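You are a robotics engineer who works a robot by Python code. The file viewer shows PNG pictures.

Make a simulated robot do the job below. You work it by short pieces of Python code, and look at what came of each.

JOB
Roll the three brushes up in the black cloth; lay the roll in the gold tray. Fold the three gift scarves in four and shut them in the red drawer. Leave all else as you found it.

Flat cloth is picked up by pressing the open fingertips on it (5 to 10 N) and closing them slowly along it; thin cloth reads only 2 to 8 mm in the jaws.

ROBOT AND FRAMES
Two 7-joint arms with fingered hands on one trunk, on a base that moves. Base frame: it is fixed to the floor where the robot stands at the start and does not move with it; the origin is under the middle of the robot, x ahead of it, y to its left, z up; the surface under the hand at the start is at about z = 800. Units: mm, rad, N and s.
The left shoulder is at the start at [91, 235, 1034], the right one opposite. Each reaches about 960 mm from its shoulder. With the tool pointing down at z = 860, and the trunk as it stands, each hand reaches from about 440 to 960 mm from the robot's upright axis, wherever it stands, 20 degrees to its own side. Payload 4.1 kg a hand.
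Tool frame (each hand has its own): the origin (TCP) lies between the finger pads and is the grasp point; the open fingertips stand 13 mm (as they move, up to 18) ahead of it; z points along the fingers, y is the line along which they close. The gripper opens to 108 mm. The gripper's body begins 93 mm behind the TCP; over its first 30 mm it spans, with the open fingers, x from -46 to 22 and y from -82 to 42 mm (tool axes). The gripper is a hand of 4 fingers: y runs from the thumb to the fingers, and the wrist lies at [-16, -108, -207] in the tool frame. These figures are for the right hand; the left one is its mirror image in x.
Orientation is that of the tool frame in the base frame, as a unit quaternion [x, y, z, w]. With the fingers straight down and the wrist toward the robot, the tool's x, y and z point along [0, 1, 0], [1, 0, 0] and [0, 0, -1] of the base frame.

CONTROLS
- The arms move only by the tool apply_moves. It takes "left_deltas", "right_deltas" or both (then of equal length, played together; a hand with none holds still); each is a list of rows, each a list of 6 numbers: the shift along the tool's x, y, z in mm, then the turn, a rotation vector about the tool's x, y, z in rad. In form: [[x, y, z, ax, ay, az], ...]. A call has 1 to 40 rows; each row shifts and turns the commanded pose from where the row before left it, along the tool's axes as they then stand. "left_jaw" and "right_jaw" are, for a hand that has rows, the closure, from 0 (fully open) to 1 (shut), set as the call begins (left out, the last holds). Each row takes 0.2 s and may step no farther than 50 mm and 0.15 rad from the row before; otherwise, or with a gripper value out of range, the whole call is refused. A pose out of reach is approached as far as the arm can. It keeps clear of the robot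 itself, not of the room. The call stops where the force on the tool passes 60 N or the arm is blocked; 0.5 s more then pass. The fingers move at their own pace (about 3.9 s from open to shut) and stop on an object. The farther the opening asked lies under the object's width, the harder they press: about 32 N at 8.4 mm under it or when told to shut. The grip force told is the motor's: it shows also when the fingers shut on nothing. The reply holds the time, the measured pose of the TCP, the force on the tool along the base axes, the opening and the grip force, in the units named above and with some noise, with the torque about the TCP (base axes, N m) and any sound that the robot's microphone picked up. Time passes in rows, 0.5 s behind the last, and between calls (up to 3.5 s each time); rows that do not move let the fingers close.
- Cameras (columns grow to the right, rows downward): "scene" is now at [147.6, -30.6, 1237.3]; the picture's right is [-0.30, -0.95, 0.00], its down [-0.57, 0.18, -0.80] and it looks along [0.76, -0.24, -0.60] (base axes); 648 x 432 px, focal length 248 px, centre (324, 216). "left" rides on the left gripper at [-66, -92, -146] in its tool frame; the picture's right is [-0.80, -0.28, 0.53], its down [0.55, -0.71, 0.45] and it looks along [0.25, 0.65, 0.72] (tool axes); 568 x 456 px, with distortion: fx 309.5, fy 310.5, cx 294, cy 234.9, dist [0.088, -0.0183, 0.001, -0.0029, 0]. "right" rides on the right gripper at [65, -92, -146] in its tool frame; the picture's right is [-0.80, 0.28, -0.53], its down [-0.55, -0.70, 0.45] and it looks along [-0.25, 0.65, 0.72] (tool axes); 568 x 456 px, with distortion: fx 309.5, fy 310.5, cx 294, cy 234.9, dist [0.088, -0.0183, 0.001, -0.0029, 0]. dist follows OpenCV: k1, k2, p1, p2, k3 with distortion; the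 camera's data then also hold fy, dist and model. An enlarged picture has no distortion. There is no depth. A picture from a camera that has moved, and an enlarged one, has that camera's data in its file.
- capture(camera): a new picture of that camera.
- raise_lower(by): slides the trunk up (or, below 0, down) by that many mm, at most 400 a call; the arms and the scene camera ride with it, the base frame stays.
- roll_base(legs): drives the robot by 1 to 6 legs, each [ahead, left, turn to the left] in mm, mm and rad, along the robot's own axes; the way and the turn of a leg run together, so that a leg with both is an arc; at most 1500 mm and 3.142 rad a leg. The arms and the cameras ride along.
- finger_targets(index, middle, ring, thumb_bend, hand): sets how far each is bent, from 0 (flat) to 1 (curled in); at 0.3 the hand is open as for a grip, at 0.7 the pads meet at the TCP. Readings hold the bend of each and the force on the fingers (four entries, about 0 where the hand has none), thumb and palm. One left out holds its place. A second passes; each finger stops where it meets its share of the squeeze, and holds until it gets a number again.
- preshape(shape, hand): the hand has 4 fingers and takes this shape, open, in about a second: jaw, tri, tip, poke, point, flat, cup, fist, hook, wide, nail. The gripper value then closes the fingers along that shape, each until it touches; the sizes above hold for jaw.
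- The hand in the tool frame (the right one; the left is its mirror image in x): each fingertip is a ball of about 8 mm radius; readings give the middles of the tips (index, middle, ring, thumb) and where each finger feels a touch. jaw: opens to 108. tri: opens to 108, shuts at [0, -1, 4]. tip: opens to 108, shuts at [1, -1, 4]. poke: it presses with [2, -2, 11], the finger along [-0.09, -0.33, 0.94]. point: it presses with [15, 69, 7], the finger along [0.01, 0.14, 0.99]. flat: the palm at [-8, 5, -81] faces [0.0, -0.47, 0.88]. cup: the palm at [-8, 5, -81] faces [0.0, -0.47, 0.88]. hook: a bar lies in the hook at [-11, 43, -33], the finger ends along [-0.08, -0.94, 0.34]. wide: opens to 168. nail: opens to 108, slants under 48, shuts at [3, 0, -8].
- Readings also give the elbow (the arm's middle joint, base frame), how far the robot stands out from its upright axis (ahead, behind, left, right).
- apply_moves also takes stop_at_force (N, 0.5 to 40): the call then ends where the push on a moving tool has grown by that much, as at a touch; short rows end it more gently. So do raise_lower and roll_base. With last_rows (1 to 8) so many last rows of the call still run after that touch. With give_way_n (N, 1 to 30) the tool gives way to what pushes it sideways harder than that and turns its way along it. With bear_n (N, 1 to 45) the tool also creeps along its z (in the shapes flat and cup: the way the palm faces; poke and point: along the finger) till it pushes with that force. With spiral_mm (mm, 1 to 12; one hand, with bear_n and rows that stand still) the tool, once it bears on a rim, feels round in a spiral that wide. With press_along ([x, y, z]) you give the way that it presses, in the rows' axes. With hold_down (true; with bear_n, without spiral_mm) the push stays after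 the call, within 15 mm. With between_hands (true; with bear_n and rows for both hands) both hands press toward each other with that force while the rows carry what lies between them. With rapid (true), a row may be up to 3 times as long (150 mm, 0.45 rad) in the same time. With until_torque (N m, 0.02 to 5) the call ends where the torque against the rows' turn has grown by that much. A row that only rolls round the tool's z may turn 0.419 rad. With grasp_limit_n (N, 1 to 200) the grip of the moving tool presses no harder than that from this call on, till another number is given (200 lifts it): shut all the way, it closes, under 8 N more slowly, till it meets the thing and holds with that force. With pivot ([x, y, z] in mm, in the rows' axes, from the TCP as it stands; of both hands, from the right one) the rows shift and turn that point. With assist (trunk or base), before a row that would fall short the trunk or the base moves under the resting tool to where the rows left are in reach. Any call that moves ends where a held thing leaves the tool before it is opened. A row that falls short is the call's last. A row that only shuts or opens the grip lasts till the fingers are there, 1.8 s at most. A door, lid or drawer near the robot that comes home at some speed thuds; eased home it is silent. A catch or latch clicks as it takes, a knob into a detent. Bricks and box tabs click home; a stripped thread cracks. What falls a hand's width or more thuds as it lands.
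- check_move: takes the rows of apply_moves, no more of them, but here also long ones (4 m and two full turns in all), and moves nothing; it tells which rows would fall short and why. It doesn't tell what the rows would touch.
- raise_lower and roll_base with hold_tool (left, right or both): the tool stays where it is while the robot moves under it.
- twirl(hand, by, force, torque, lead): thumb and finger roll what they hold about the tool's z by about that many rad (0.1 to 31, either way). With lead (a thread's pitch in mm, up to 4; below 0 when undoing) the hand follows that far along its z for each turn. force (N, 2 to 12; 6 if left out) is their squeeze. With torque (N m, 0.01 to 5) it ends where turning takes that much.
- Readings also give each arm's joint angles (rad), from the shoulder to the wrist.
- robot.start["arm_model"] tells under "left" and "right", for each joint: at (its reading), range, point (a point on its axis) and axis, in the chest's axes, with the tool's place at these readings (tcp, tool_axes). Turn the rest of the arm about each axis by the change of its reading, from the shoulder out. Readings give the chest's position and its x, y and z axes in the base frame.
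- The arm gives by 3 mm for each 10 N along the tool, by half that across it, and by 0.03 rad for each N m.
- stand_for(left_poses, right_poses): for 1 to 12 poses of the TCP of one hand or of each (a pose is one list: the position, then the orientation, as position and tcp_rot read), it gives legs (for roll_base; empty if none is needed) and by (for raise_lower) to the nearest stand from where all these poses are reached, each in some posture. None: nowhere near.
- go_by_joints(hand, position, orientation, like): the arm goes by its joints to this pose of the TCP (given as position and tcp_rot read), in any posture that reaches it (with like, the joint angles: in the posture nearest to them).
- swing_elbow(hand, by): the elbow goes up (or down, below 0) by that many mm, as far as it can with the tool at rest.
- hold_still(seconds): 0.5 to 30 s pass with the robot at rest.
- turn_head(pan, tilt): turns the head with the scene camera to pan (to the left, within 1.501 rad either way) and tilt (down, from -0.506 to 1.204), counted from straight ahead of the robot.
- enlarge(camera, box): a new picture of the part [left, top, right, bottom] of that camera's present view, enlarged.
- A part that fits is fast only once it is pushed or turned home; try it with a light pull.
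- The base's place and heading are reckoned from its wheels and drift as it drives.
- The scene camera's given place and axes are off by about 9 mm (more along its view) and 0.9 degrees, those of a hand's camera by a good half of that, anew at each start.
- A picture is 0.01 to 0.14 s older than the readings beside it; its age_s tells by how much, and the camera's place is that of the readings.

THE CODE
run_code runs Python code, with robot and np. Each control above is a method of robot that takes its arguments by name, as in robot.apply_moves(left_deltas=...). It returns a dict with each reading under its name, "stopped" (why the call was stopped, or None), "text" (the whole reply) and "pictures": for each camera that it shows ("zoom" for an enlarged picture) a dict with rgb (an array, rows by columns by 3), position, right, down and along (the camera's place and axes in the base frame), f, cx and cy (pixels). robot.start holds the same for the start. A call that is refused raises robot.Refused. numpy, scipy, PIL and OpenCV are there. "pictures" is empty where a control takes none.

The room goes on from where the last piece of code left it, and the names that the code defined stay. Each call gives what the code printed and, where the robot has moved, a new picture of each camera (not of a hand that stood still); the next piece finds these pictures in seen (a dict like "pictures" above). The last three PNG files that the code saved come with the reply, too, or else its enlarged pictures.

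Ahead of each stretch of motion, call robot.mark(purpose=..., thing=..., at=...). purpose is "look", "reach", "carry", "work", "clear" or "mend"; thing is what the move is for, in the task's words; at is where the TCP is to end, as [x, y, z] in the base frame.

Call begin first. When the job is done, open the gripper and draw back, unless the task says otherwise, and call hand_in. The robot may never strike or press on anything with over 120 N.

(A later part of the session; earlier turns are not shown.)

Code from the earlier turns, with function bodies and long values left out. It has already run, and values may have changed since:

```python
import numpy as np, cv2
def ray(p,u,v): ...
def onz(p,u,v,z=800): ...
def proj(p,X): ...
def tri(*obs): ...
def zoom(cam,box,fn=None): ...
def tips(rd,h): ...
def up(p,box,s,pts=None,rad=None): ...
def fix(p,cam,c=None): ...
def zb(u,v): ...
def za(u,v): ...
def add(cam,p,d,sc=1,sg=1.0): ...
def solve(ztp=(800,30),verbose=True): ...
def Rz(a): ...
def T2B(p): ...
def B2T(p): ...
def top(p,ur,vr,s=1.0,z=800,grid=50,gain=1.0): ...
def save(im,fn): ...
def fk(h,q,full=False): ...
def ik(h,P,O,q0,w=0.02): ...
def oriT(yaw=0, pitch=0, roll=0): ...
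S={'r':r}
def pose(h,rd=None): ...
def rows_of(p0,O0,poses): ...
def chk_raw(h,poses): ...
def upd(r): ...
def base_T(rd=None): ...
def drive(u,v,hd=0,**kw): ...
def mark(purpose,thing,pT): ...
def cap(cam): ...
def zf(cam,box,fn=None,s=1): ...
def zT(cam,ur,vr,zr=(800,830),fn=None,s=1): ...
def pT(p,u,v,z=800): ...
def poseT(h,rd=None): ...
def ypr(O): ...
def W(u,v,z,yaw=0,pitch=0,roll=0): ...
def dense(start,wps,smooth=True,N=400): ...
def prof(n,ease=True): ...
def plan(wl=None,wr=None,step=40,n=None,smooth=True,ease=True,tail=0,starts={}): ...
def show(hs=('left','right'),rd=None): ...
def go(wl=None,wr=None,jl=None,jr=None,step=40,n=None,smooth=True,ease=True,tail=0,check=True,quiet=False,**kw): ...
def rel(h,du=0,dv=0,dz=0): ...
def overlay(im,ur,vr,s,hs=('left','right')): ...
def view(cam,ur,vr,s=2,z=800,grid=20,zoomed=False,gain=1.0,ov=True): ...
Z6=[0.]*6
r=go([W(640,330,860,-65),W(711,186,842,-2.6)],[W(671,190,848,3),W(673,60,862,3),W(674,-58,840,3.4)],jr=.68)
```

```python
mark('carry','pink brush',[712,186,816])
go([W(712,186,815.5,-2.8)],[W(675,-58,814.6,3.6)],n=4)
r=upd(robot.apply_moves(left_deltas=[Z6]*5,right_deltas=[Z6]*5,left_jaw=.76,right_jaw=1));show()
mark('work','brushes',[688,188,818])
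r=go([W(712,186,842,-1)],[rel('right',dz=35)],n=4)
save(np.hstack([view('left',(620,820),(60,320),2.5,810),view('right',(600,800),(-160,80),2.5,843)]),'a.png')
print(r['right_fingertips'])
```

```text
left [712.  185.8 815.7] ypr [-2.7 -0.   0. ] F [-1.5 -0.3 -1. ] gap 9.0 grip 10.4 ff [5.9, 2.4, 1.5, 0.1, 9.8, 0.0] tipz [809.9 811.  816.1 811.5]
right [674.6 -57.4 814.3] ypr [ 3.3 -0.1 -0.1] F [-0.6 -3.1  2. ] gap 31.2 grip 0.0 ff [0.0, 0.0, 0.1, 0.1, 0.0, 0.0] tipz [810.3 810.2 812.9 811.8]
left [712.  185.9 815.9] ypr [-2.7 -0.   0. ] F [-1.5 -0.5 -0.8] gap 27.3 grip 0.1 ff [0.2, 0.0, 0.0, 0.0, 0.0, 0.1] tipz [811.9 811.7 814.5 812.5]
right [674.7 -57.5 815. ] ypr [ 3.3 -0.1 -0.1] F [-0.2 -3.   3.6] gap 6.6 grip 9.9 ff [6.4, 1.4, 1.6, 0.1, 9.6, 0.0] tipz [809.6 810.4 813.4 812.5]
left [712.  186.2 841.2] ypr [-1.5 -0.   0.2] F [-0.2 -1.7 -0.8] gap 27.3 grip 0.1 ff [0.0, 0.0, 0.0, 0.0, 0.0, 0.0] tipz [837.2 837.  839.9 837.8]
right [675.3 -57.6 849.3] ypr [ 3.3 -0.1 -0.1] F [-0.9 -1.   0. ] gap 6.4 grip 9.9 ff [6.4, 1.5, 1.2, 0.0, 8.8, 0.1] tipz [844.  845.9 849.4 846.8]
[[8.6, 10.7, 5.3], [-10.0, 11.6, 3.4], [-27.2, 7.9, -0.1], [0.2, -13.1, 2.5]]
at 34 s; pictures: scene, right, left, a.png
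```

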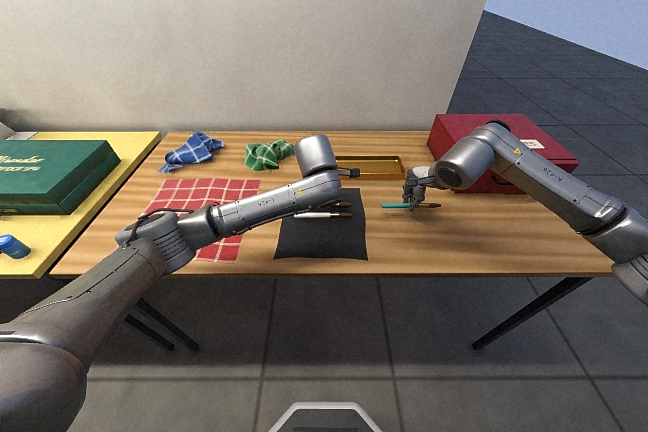

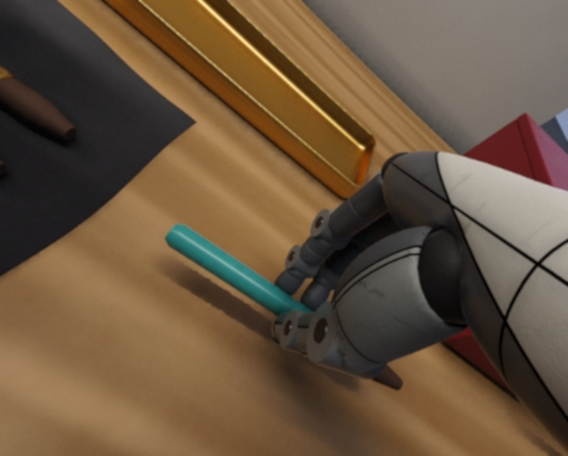

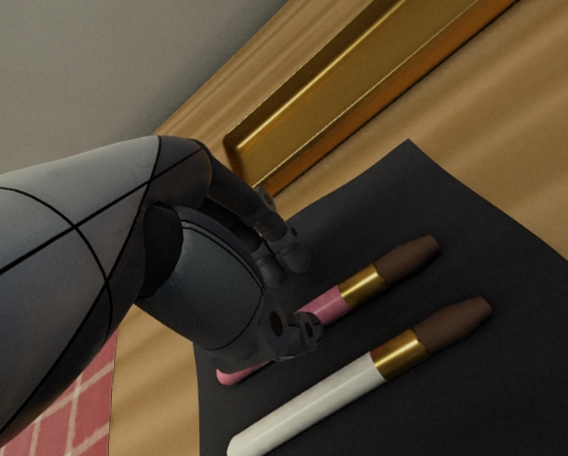

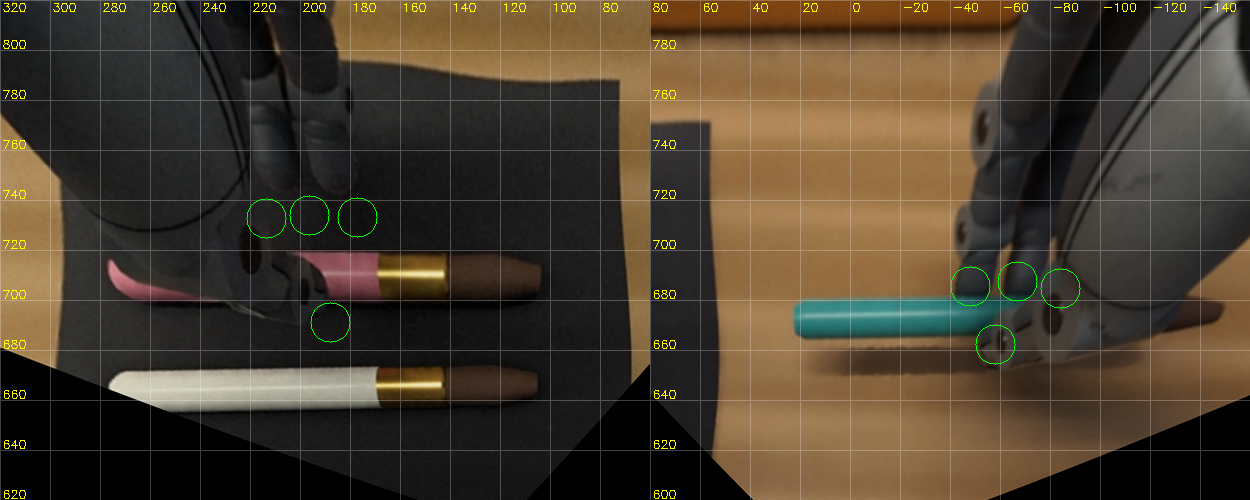

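```python
mark('work','brushes',[690,186,818])
go([W(688,186,841,0)],None,jl=.29,n=7,quiet=True)
show(['left'])
go([W(688,186,818,0)],None,n=3,quiet=True)
r=go([W(691,186,818,0)],None,jl=.69,n=8,grasp_limit_n=3);print(r['left_fingertips'])
save(view('left',(620,820),(60,320),3,810),'a.png')
```

```text
left [688.4 186.2 841.9] ypr [ 0.3  0.  -0.2] F [-0.8  0.6 -0.4] gap 77.2 grip 0.0 ff [0.0, 0.0, 0.0, 0.1, 0.0, 0.0] tipz [837.7 837.9 840.  839.4]
left [690.9 185.8 819.2] ypr [ 0.  -0.2 -0. ] F [ 0.2 -1.  -0.4] gap 33.7 grip 0.1 ff [0.0, 0.0, 0.0, 0.1, 0.0, 0.0] tipz [814.9 815.  818.9 816.6]
[[-8.9, 25.5, 4.2], [9.0, 24.0, 4.1], [27.9, 25.0, 0.2], [2.0, -26.1, 2.7]]
at 40 s; pictures: scene, left, a.png
```

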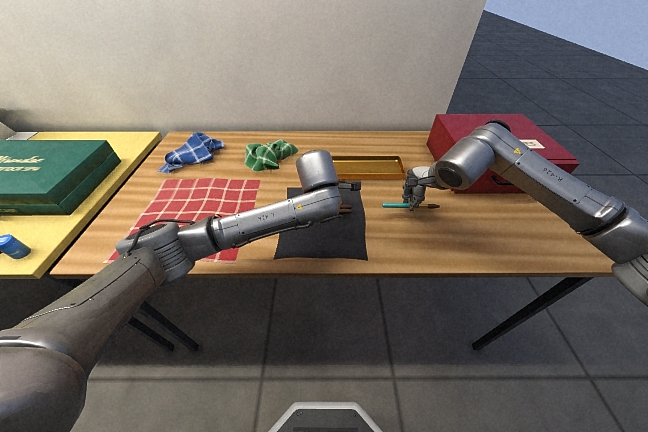

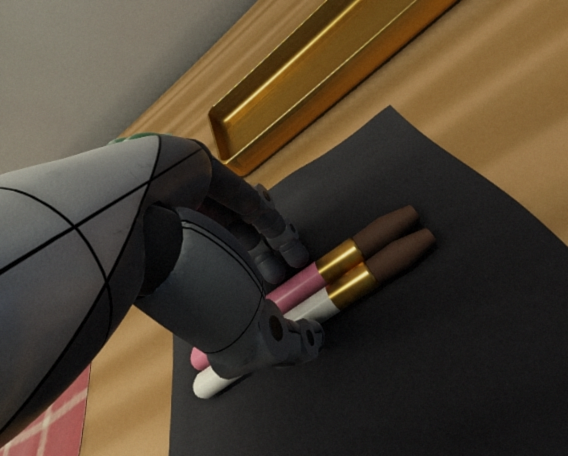

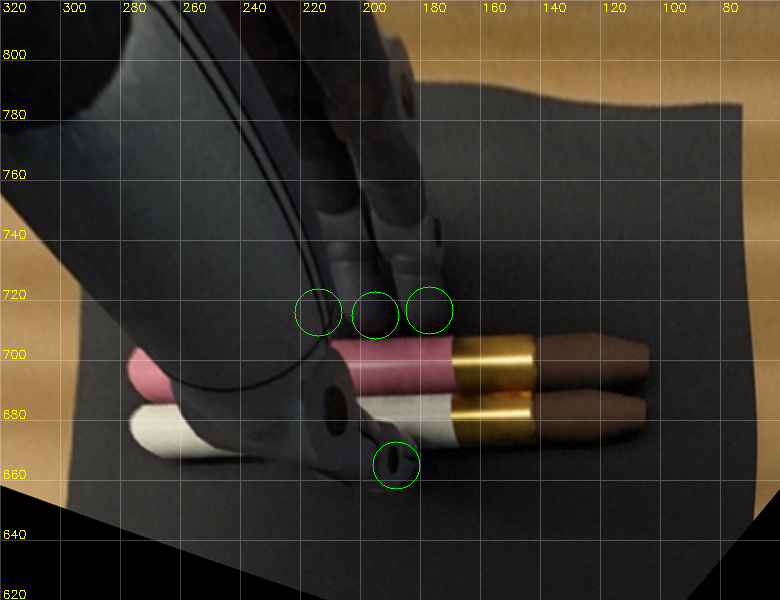

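```python
mark('clear','brushes',[760,410,880])
r=upd(robot.apply_moves(left_deltas=[Z6]*2,left_jaw=.6))
mark('carry','teal brush',[690,195,850])
r=go([W(692,188,850,0),W(740,330,880,-8),W(760,410,885,-15)],[W(680,0,858,3.3),W(690,195.5,850,3.6)])
save(np.hstack([view('right',(620,820),(60,320),2.5,810),view('right',(620,820),(60,320),2.5,843)]),'a.png')
```

```text
left [760.2 410.5 885.4] ypr [-15.1   0.1  -0.1] F [ 1.3 -1.4 -0.1] gap 40.9 grip 0.0 ff [0.0, 0.1, 0.1, 0.1, 0.1, 0.0] tipz [881.3 881.  885.2 882.5]
right [689.4 195.  850.5] ypr [ 3.7  0.2 -0.1] F [-2.9 -2.8  0.8] gap 6.6 grip 9.4 ff [6.1, 1.4, 0.9, 0.0, 7.8, 0.0] tipz [845.2 847.2 850.4 848. ]
at 45 s; pictures: scene, right, left, a.png
```

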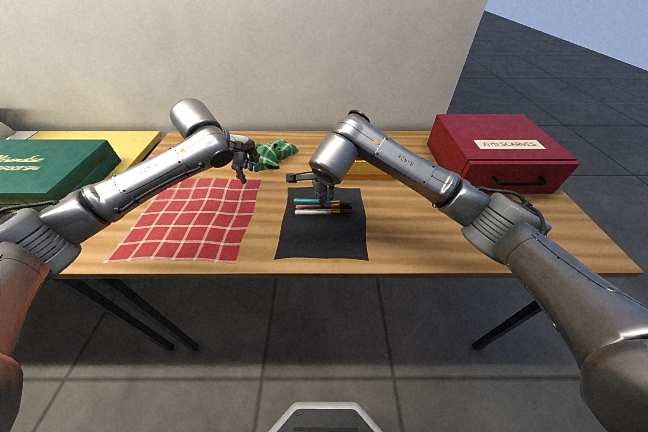

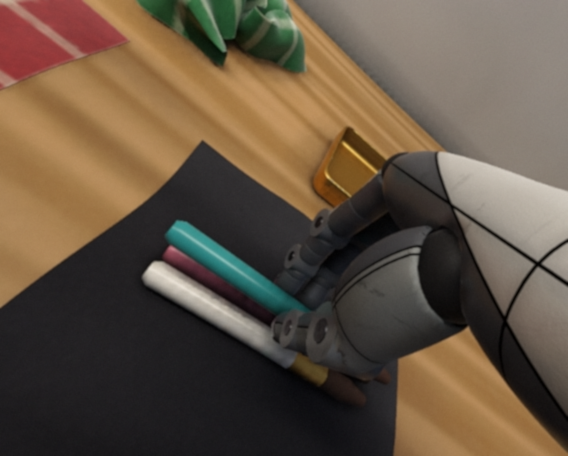

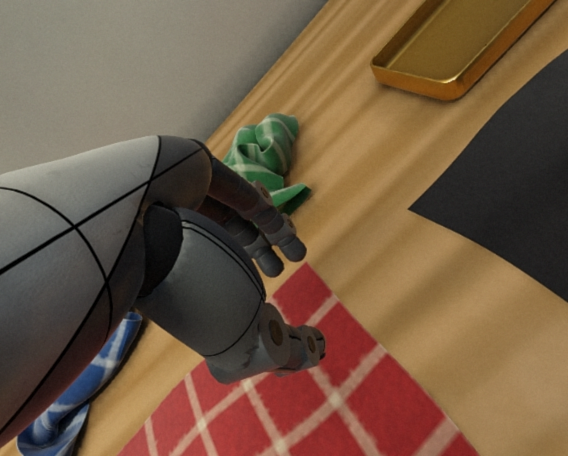

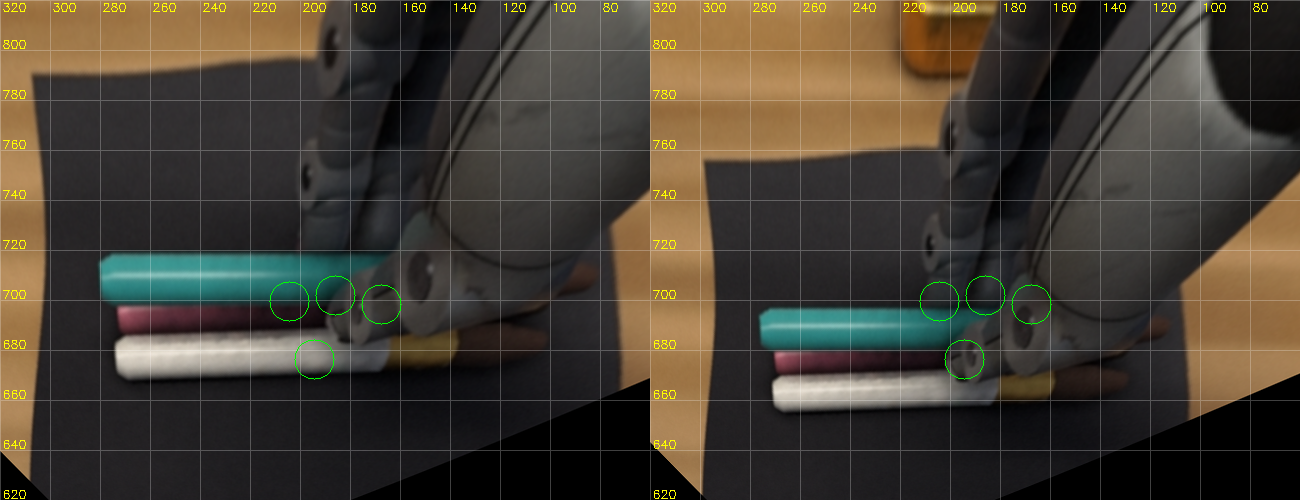

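```python
mark('carry','teal brush',[690,194,832])
go(None,[W(690,194,831.5,5.2)],n=5)
mark('clear','teal brush',[690,194,865])
r=upd(robot.apply_moves(right_deltas=[Z6]*4,right_jaw=.66));show(['right'])
r=go(None,[W(690,194,862,5)],n=4)
save(view('right',(620,820),(60,320),3,815),'a.png')
```

```text
right [689.7 194.6 831.4] ypr [4.9 0.1 0.2] F [-1.  -2.3  0.8] gap 6.6 grip 10.0 ff [6.0, 1.4, 1.1, 0.0, 7.8, 0.1] tipz [826.2 828.  831.7 828.9]
right [689.7 194.4 831.3] ypr [4.9 0.1 0.2] F [-0.9 -2.5  0.8] gap 32.3 grip 0.0 ff [0.3, 0.0, 0.0, 0.0, 0.0, 0.1] tipz [825.7 826.3 831.1 827.6]
right [690.5 194.9 861.9] ypr [ 5.3 -0.   0.2] F [-1.1 -3.5  1. ] gap 32.3 grip 0.0 ff [0.0, 0.1, 0.0, 0.0, 0.1, 0.0] tipz [857.4 856.9 861.6 858.3]
at 50 s; pictures: scene, right, a.png
```

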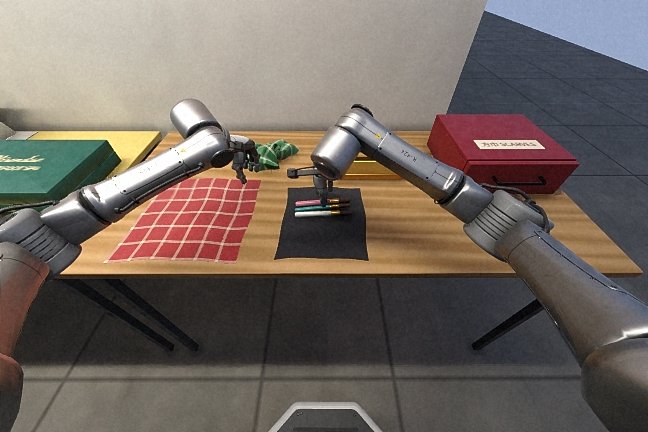

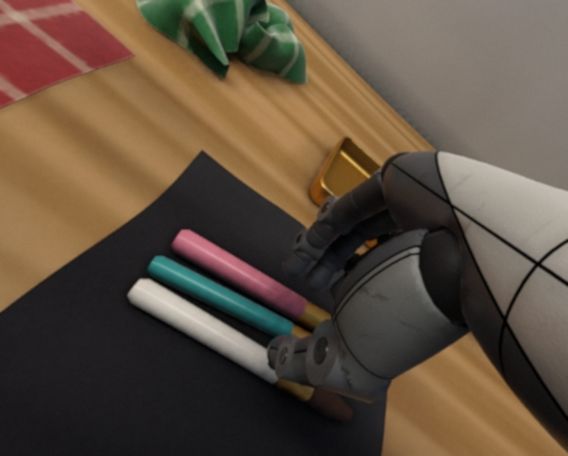

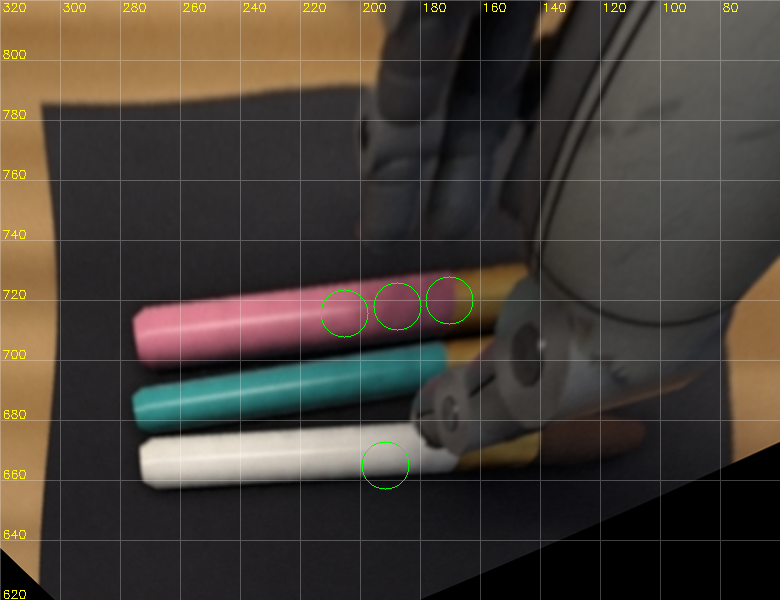

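```python
mark('work','brushes',[685,185,818])
go(None,[W(699,183,845,3)],jr=.18,n=8,quiet=True);show(['right'])
go(None,[W(699,183,818,3)],n=3,quiet=True)
r=go(None,[W(685,185,818,-0.5)],jr=.545,n=8,grasp_limit_n=3);print(r['right_fingertips'])
save(view('right',(620,820),(60,320),3,810),'a.png')
```

```text
right [699.3 182.  845.2] ypr [ 3.2 -0.4 -0.1] F [ 0.  -0.5 -1. ] gap 87.8 grip 0.0 ff [0.0, 0.0, 0.0, 0.0, 0.1, 0.1] tipz [840.6 841.8 844.1 843. ]
right [684.7 184.3 817.7] ypr [-0.3  0.1  0.1] F [-1.3 -0.5  0.9] gap 49.7 grip 0.1 ff [0.0, 0.1, 0.0, 0.1, 0.0, 0.0] tipz [813.4 813.3 816.5 814.7]
[[8.6, 32.9, 4.4], [-10.6, 31.6, 4.4], [-26.5, 33.2, 1.2], [-3.4, -32.8, 3.0]]
at 55 s; pictures: scene, right, a.png
```

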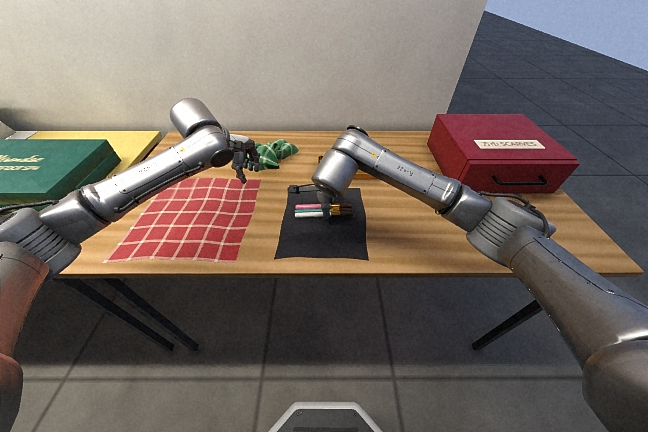

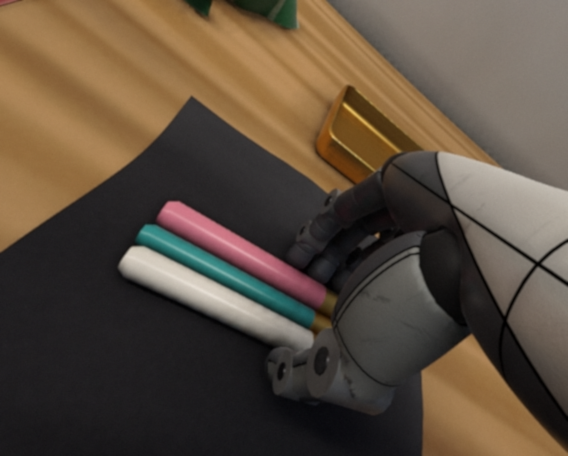

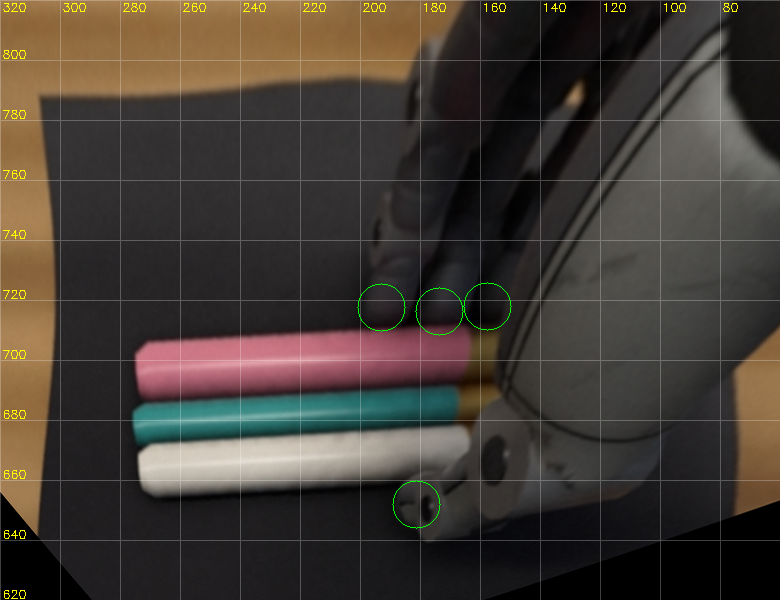

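```python
mark('clear','brushes',[690,180,850])
r=upd(robot.apply_moves(right_deltas=[Z6]*2,right_jaw=.48))
go(None,[W(686,185,846,0)],n=3,quiet=True)
mark('reach','black cloth',[770,100,830])
r=go([W(771,284,835,-10)],[W(730,130,850,6),W(768,97,835,10)],jl=.74,jr=.74,step=30,tail=1)
save(np.hstack([view('left',(640,860),(160,340),3,801,gain=1.4),view('right',(640,860),(40,220),3,801,gain=1.4)]),'a.png')
save(view('scene',(490,860),(30,350),2.5,801,20,True),'b.png')
```

```text
left [771.3 284.8 835.3] ypr [-10.    0.1   0.2] F [ 0. -1.  0.] gap 28.8 grip 0.1 ff [0.0, 0.0, 0.1, 0.0, 0.0, 0.0] tipz [831.8 830.5 835.2 831.8]
right [768.8  96.8 835. ] ypr [10.1 -0.2 -0.1] F [-2.1 -3.5  1.2] gap 27.5 grip 0.1 ff [0.1, 0.0, 0.1, 0.0, 0.1, 0.0] tipz [831.  830.7 833.8 832.4]
at 59 s; pictures: scene, right, left, a.png, b.png
```

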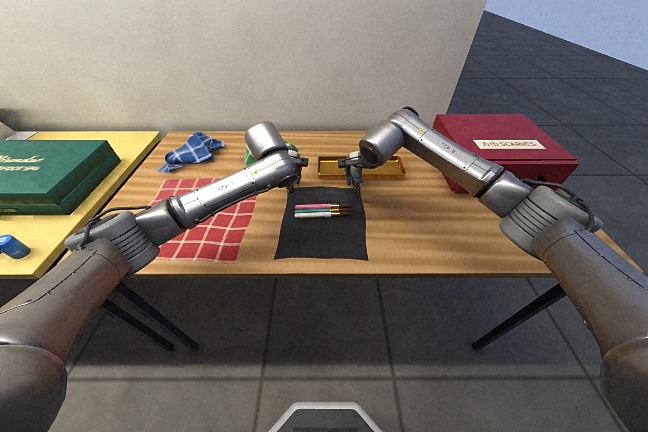

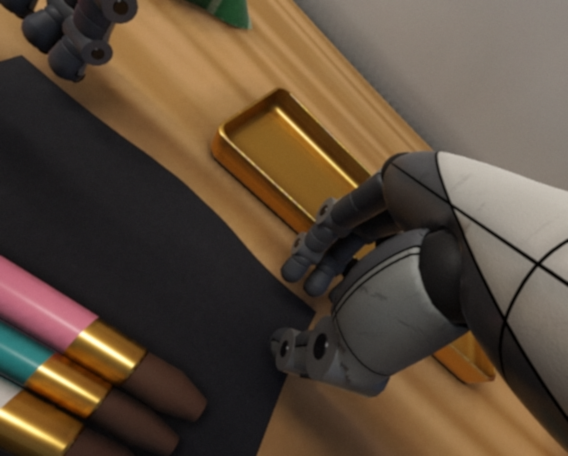

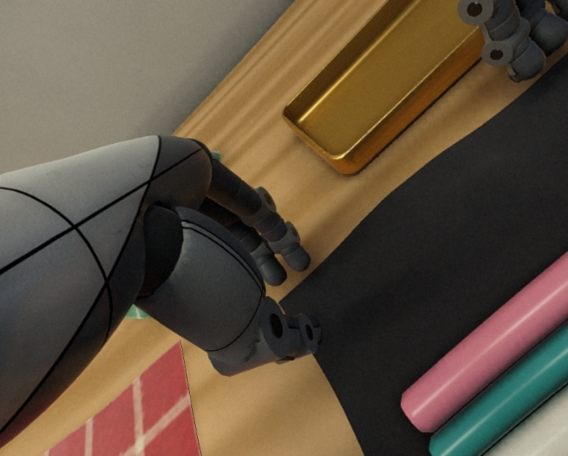

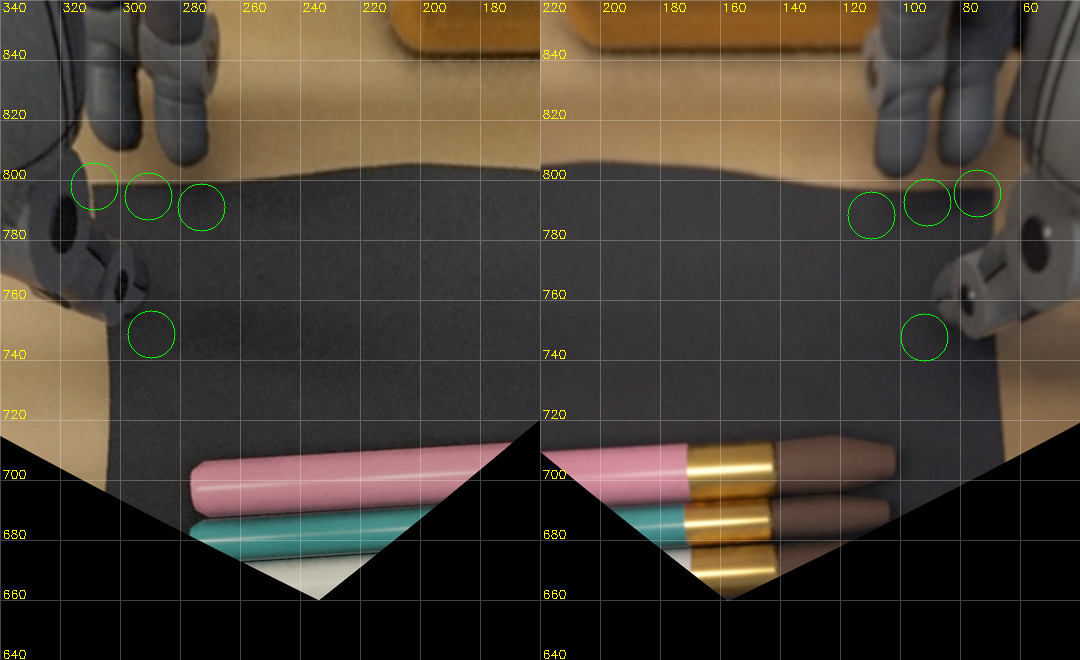

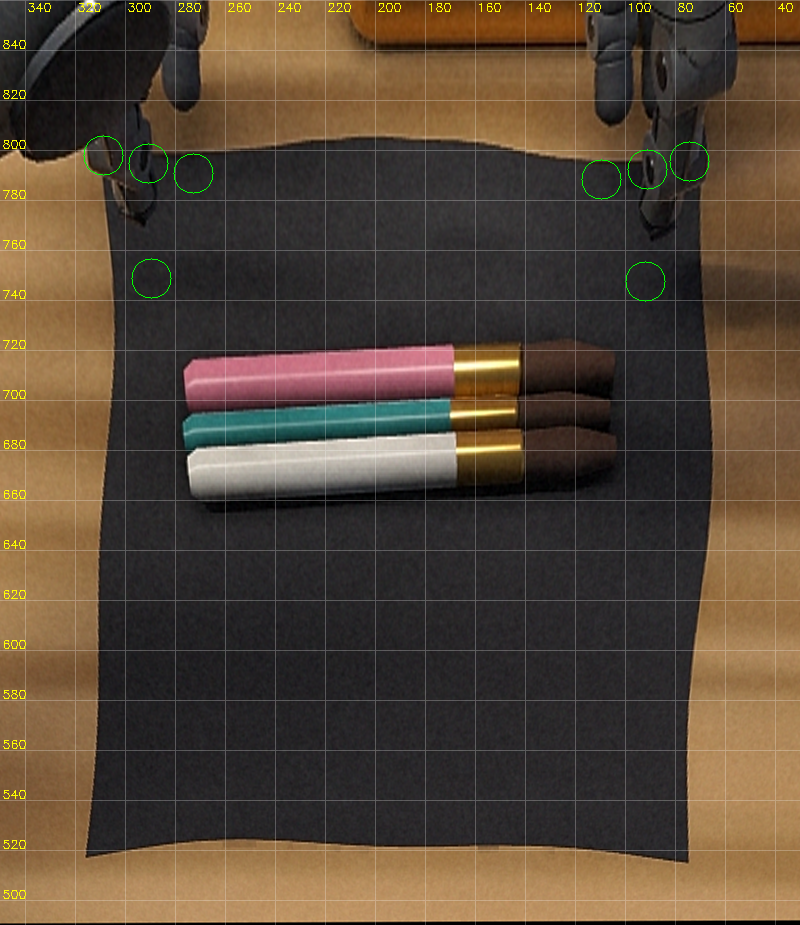

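```python
mark('reach','black cloth',[768,97,813])
go([W(770,284,816.5,-10)],[W(767,97,817,10)],n=3,quiet=True)
r=upd(robot.apply_moves(left_deltas=[Z6]*4,right_deltas=[Z6]*4,bear_n=6));show();print(r['left_fingertips'],r['right_fingertips'])
rows=[[0,-2,0,0,0,0]]*5+[Z6]*3
r=upd(robot.apply_moves(left_deltas=rows,right_deltas=rows,bear_n=6,left_jaw=1,right_jaw=1,grasp_limit_n=25));show();print(r['left_fingertips'],r['right_fingertips'])
zT('scene',(640,830),(50,330),(800,850),'a.png',2)
```

```text
left [770.2 284.2 812.3] ypr [-10.    0.3   0.2] F [-0.1 -0.3  7.2] gap 29.5 grip 0.0 ff [0.1, 0.0, 0.0, 0.1, 1.1, 0.1] tipz [808.9 807.5 812.3 808.7]
right [766.6  97.7 814.3] ypr [10.1  0.4  0.3] F [-0.9 -1.5  3.8] gap 27.5 grip 0.0 ff [0.0, 0.0, 0.0, 0.1, 0.1, 0.0] tipz [810.6 810.2 813.1 811.4]
[[-8.5, 21.2, 3.5], [9.8, 21.9, 4.9], [27.9, 21.9, 0.2], [0.7, -23.3, 3.5]] [[9.2, 21.2, 3.9], [-9.9, 22.2, 4.2], [-27.0, 22.3, 1.2], [-1.2, -21.9, 2.7]]
left [760.6 284.2 813.2] ypr [-10.    0.   -0.2] F [-16.1  -2.5   8.5] gap 0.0 grip 24.5 ff [0.1, 0.0, 0.0, 0.0, 0.0, 0.1] tipz [810.4 808.9 812.5 809.1]
right [757.1  96.1 814.3] ypr [10.1  0.4  0.3] F [-0.3 -0.3  4.5] gap 0.0 grip 24.7 ff [0.0, 0.0, 0.0, 0.0, 0.0, 0.0] tipz [809.6 811.3 814.1 813. ]
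[[-10.1, 0.6, 2.8], [8.8, 0.4, 4.3], [28.5, 0.5, 0.6], [-0.2, -10.4, 4.1]] [[11.5, 2.9, 4.8], [-9.5, 2.3, 3.0], [-26.4, 1.0, 0.1], [2.1, -4.9, 1.3]]
at 63 s; pictures: scene, right, left, a.png
```

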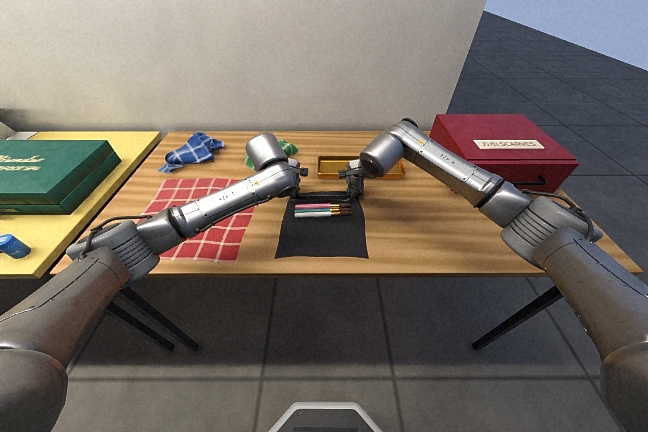

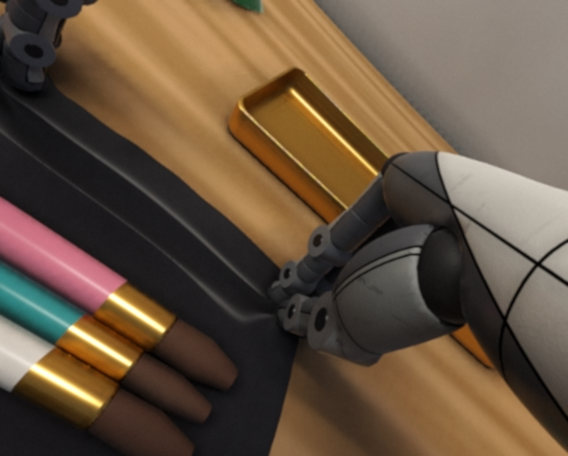

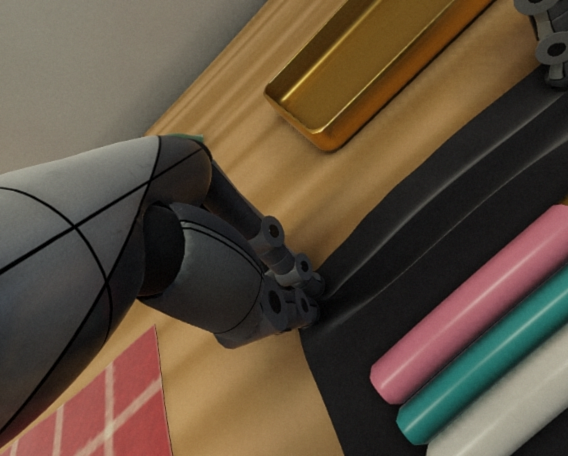

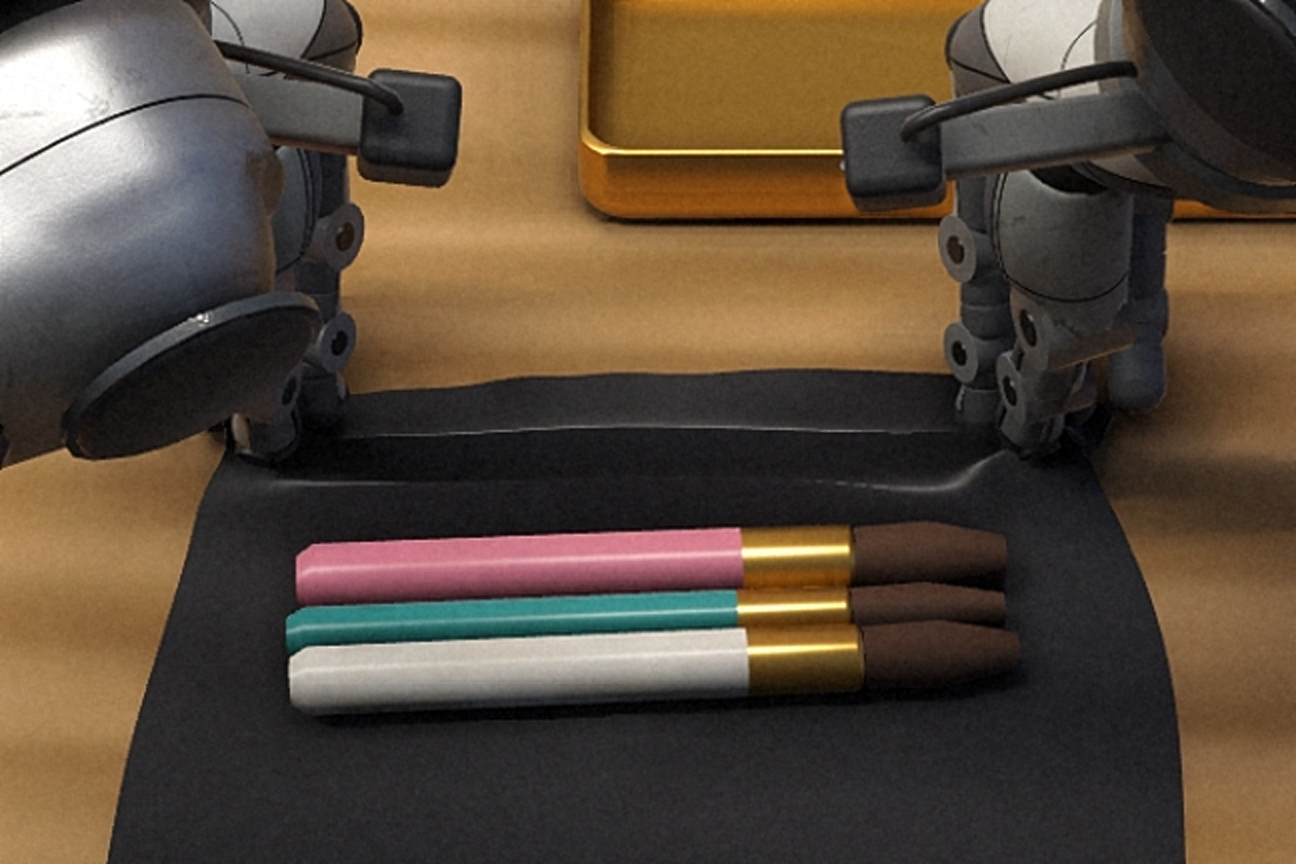

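```python
mark('work','black cloth',[730,97,852])
r=go([W(757,284,825,-10),W(747,284,840,-10,4),W(730,284,852,-10,10)],[W(754,96,826,10),W(745,96,841,10,4),W(730,96,853,10,10)],step=14)
print(r['left_fingertips'],r['right_fingertips'])
zT('scene',(640,830),(50,330),(800,860),'a.png',2)
```

```text
left [729.4 285.8 848.2] ypr [-9.9 10.1  0.1] F [-0.1 -1.9  0.1] gap 0.0 grip 25.2 ff [0.0, 0.0, 0.1, 0.0, 0.0, 0.0] tipz [844.8 843.1 847.8 842.6]
right [730.2  95.8 851.2] ypr [10.   9.9 -0.4] F [-1.5  1.3 -0.4] gap 0.0 grip 24.7 ff [0.0, 0.1, 0.1, 0.1, 0.0, 0.1] tipz [846.5 850.3 851.5 849.7]
[[-8.8, 1.8, 3.8], [7.1, 1.9, 5.5], [28.5, 0.5, 0.6], [-0.3, -9.5, 4.0]] [[12.5, 3.5, 5.3], [-10.8, -4.9, 0.1], [-26.4, 1.0, 0.1], [3.0, -0.3, 1.5]]
at 65 s; pictures: scene, right, left, a.png
```

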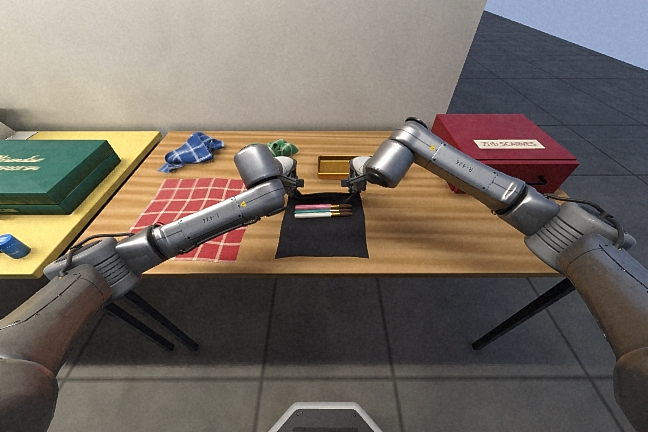

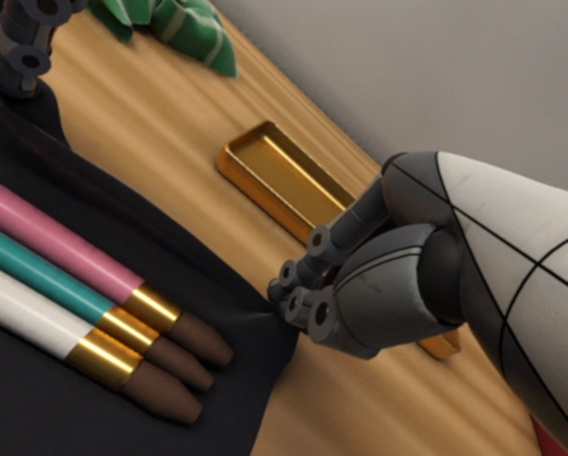

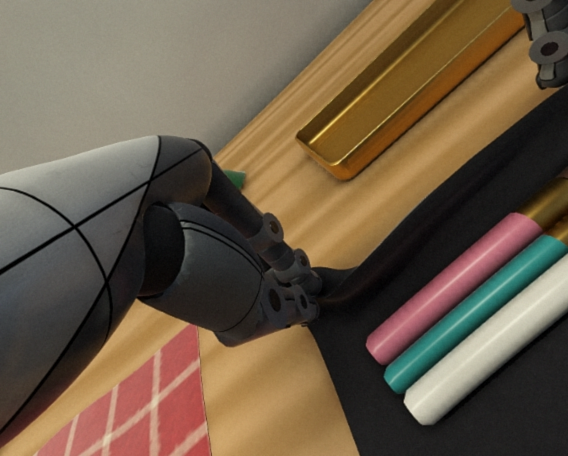

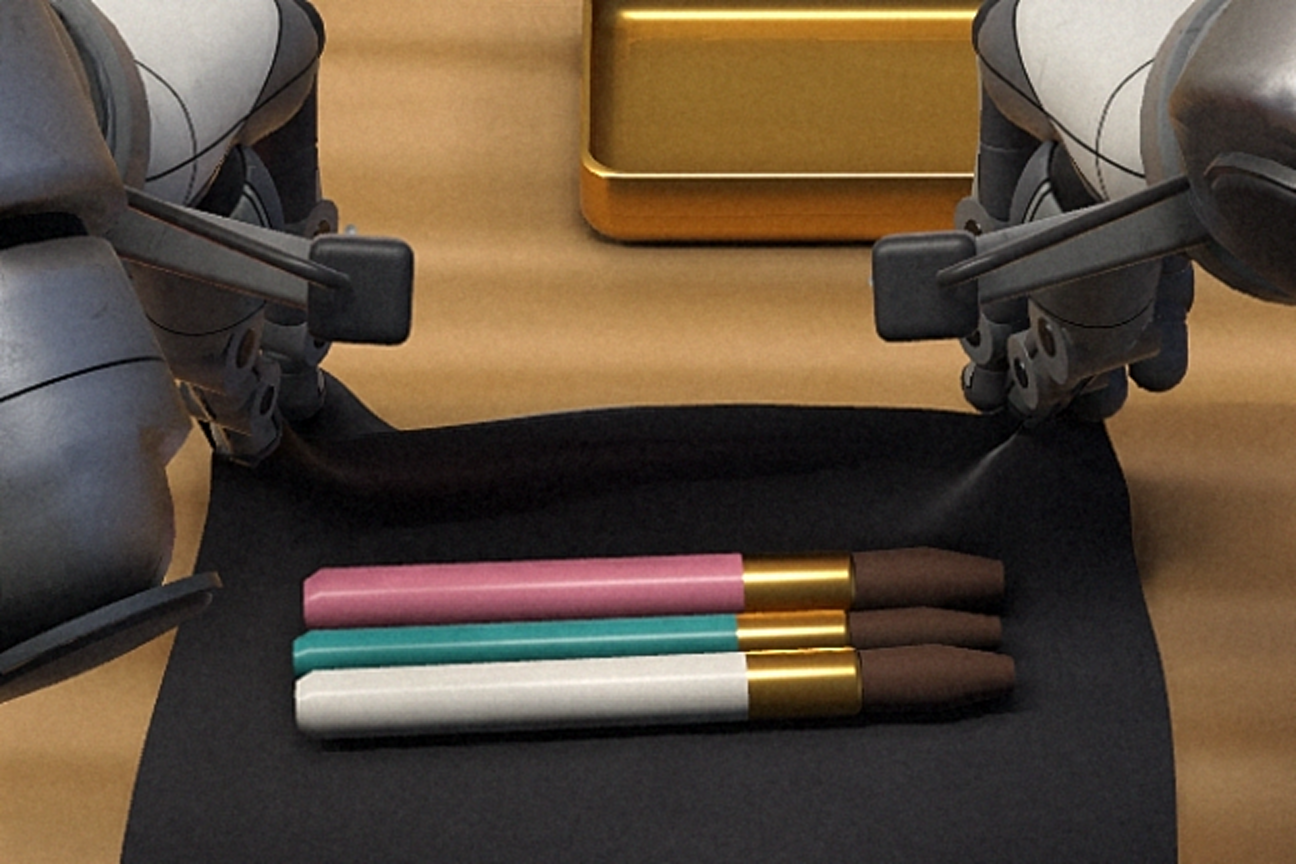

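```python
mark('work','black cloth',[662,93,842])
r=go([W(705,288,858,-10,20),W(680,289,852,-10,32),W(660,289,842,-10,42)],[W(705,94,858,10,20),W(682,93,852,10,32),W(663,93,842,10,42)],step=25)
zT('scene',(600,790),(50,330),(800,860),'a.png',2)
```

```text
right hand would fall short: row 6, 7, 8, 9 (row 6: joint 5 at its end (1 is at the shoulder); short by 8.0 mm and 0.087 rad; another posture of the arm reaches the last pose; with assist the robot looks for a place from which the rows are in reach)
left fingertips at the last pose, as now bent (base frame): [[715.0, 77.0, 840.0], [722.0, 91.0, 840.0], [728.0, 111.0, 843.0], [710.0, 88.0, 832.0]]
right fingertips at the last pose, as now bent (base frame): [[669.0, -90.0, 841.0], [656.0, -112.0, 839.0], [659.0, -129.0, 843.0], [662.0, -100.0, 841.0]]
Traceback (most recent call last):
  File "code27", line 3, in <module>
    r=go([W(705,288,858,-10,20),W(680,289,852,-10,32),W(660,289,842,-10,42)],[W(705,94,858,10,20),W(682,93,852,10,32),W(663,93,842,10,42)],step=25)
  File "code12", line 44, in go
    if 'short' in c['text'] and 'assist' not in kw: print(c['text']);raise RuntimeError('would fall short')
                                                                     ^^^^^^^^^^^^^^^^^^^^^^^^^^^^^^^^^^^^^^
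RuntimeError: would fall short
at 65 s; pictures: scene
```

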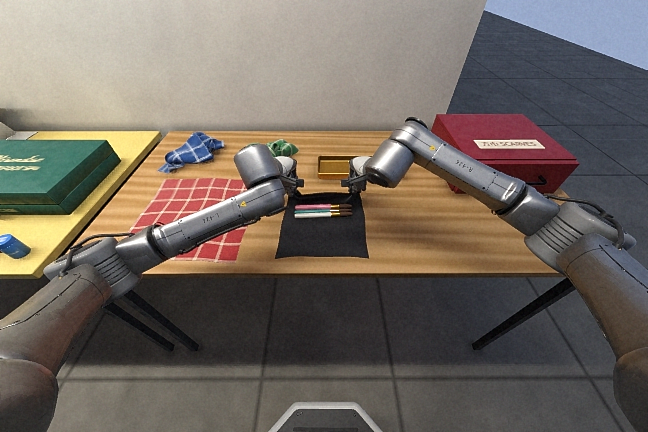

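```python
def ok(wl=None,wr=None,step=40,**k):
    c=robot.check_move(**plan(wl,wr,step,**k));return 'short' not in c['text'],c['text'].split('\n')[0][:200]
print(S['r']['right_joint angles'])
for pm in [38,34,30,26,22]:
    wl=[W(705,288,858,-10,10+(pm-10)*.3),W(680,289,852,-10,10+(pm-10)*.7),W(660,289,842,-10,pm)]
    wr=[W(705,94,858,10,10+(pm-10)*.3),W(682,93,852,10,10+(pm-10)*.7),W(663,93,842,10,pm)]
    o=ok(wl,wr,25);print(pm,o)
    if o[0]: break
r=go(wl,wr,step=20)
zT('scene',(600,790),(50,330),(800,860),'a.png',2)
```

```text
[0.97, 0.695, -0.801, 1.665, -2.55, 1.232, -2.316]
38 (False, 'right hand would fall short: row 6, 7, 8 (row 6: joint 5 at its end (1 is at the shoulder); short by 10.0 mm and 0.07 rad; another posture of the arm reaches the last pose; with assist the robot looks')
34 (False, 'right hand would fall short: row 6, 7, 8 (row 6: joint 5 at its end (1 is at the shoulder); short by 8.0 mm and 0.052 rad; another posture of the arm reaches the last pose; with assist the robot looks')
30 (False, 'right hand would fall short: row 6, 7, 8 (row 6: joint 5 at its end (1 is at the shoulder); short by 8.0 mm and 0.035 rad; another posture of the arm reaches the last pose; with assist the robot looks')
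26 (False, 'right hand would fall short: row 5, 6 (row 5: joint 5 at its end (1 is at the shoulder); short by 3.0 mm and 0.017 rad; another posture of the arm reaches the last pose; with assist the robot looks fo')
22 (True, 'every row is in reach')
left [659.1 288.1 843.5] ypr [-10.1  22.2   0. ] F [ 1.  -3.7 -0.8] gap 0.0 grip 24.9 ff [0.0, 0.0, 0.0, 0.0, 0.0, 0.0] tipz [840.7 839.7 843.1 836.2]
right [662.2  93.3 842.7] ypr [10.  21.8  0.4] F [0.3 0.3 0. ] gap 0.0 grip 25.4 ff [0.0, 0.0, 0.0, 0.1, 0.0, 0.0] tipz [839.2 840.7 842.8 841.2]
at 71 s; pictures: scene, right, left, a.png
```

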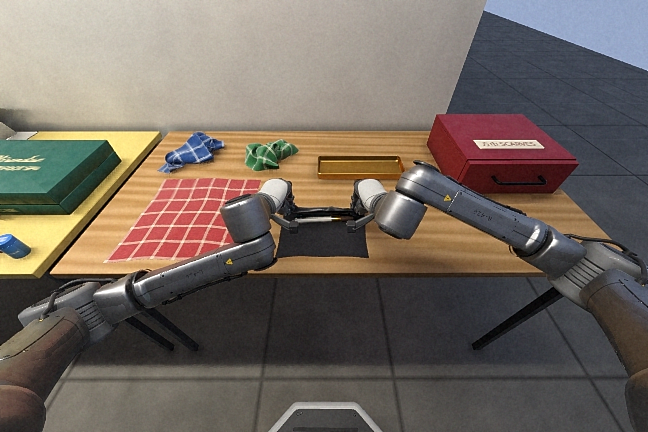

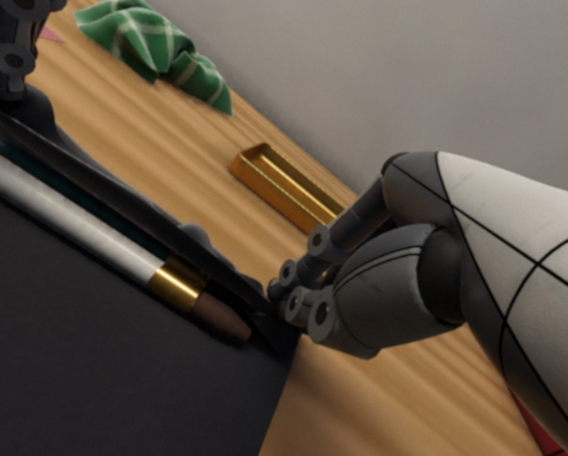

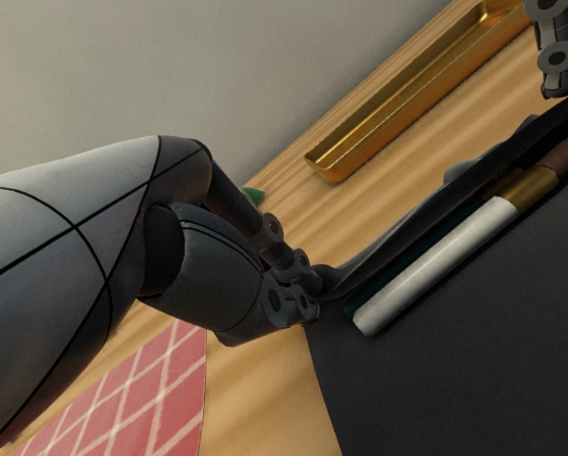

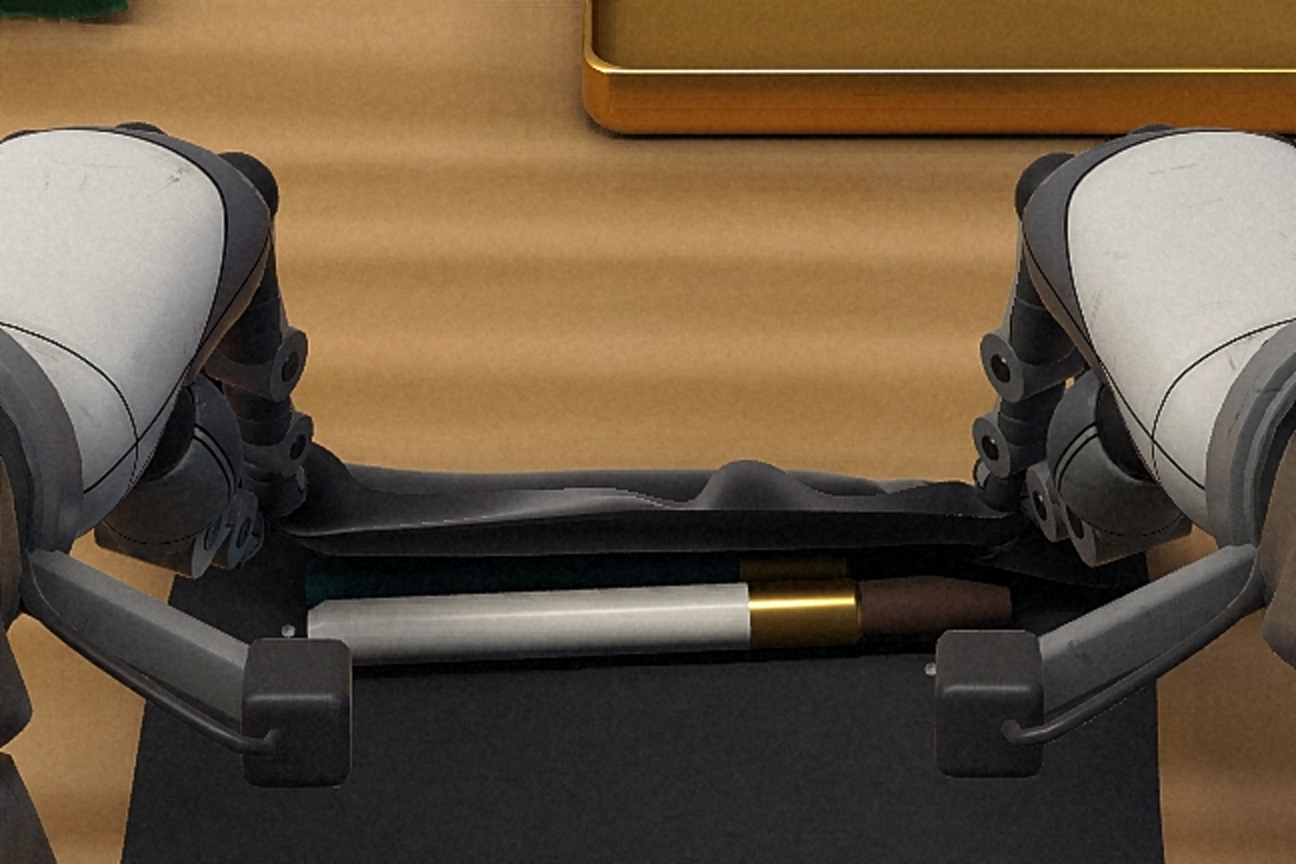

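```python
def gam(im,g=1.8): return (255*(im/255.)**(1/g)).astype(np.uint8)
def zg(cam,box,fn,s=2,g=1.8):
    z=zf(cam,box);save(gam(cv2.resize(z['rgb'],None,fx=s,fy=s,interpolation=cv2.INTER_CUBIC),g),fn);return z
zg('scene',[285,192,365,232],'a.png')
zg('right',[0,60,330,380],'b.png')
zg('left',[260,60,568,360],'c.png')
```

```text
at 77 s; pictures: a.png, b.png, c.png
```

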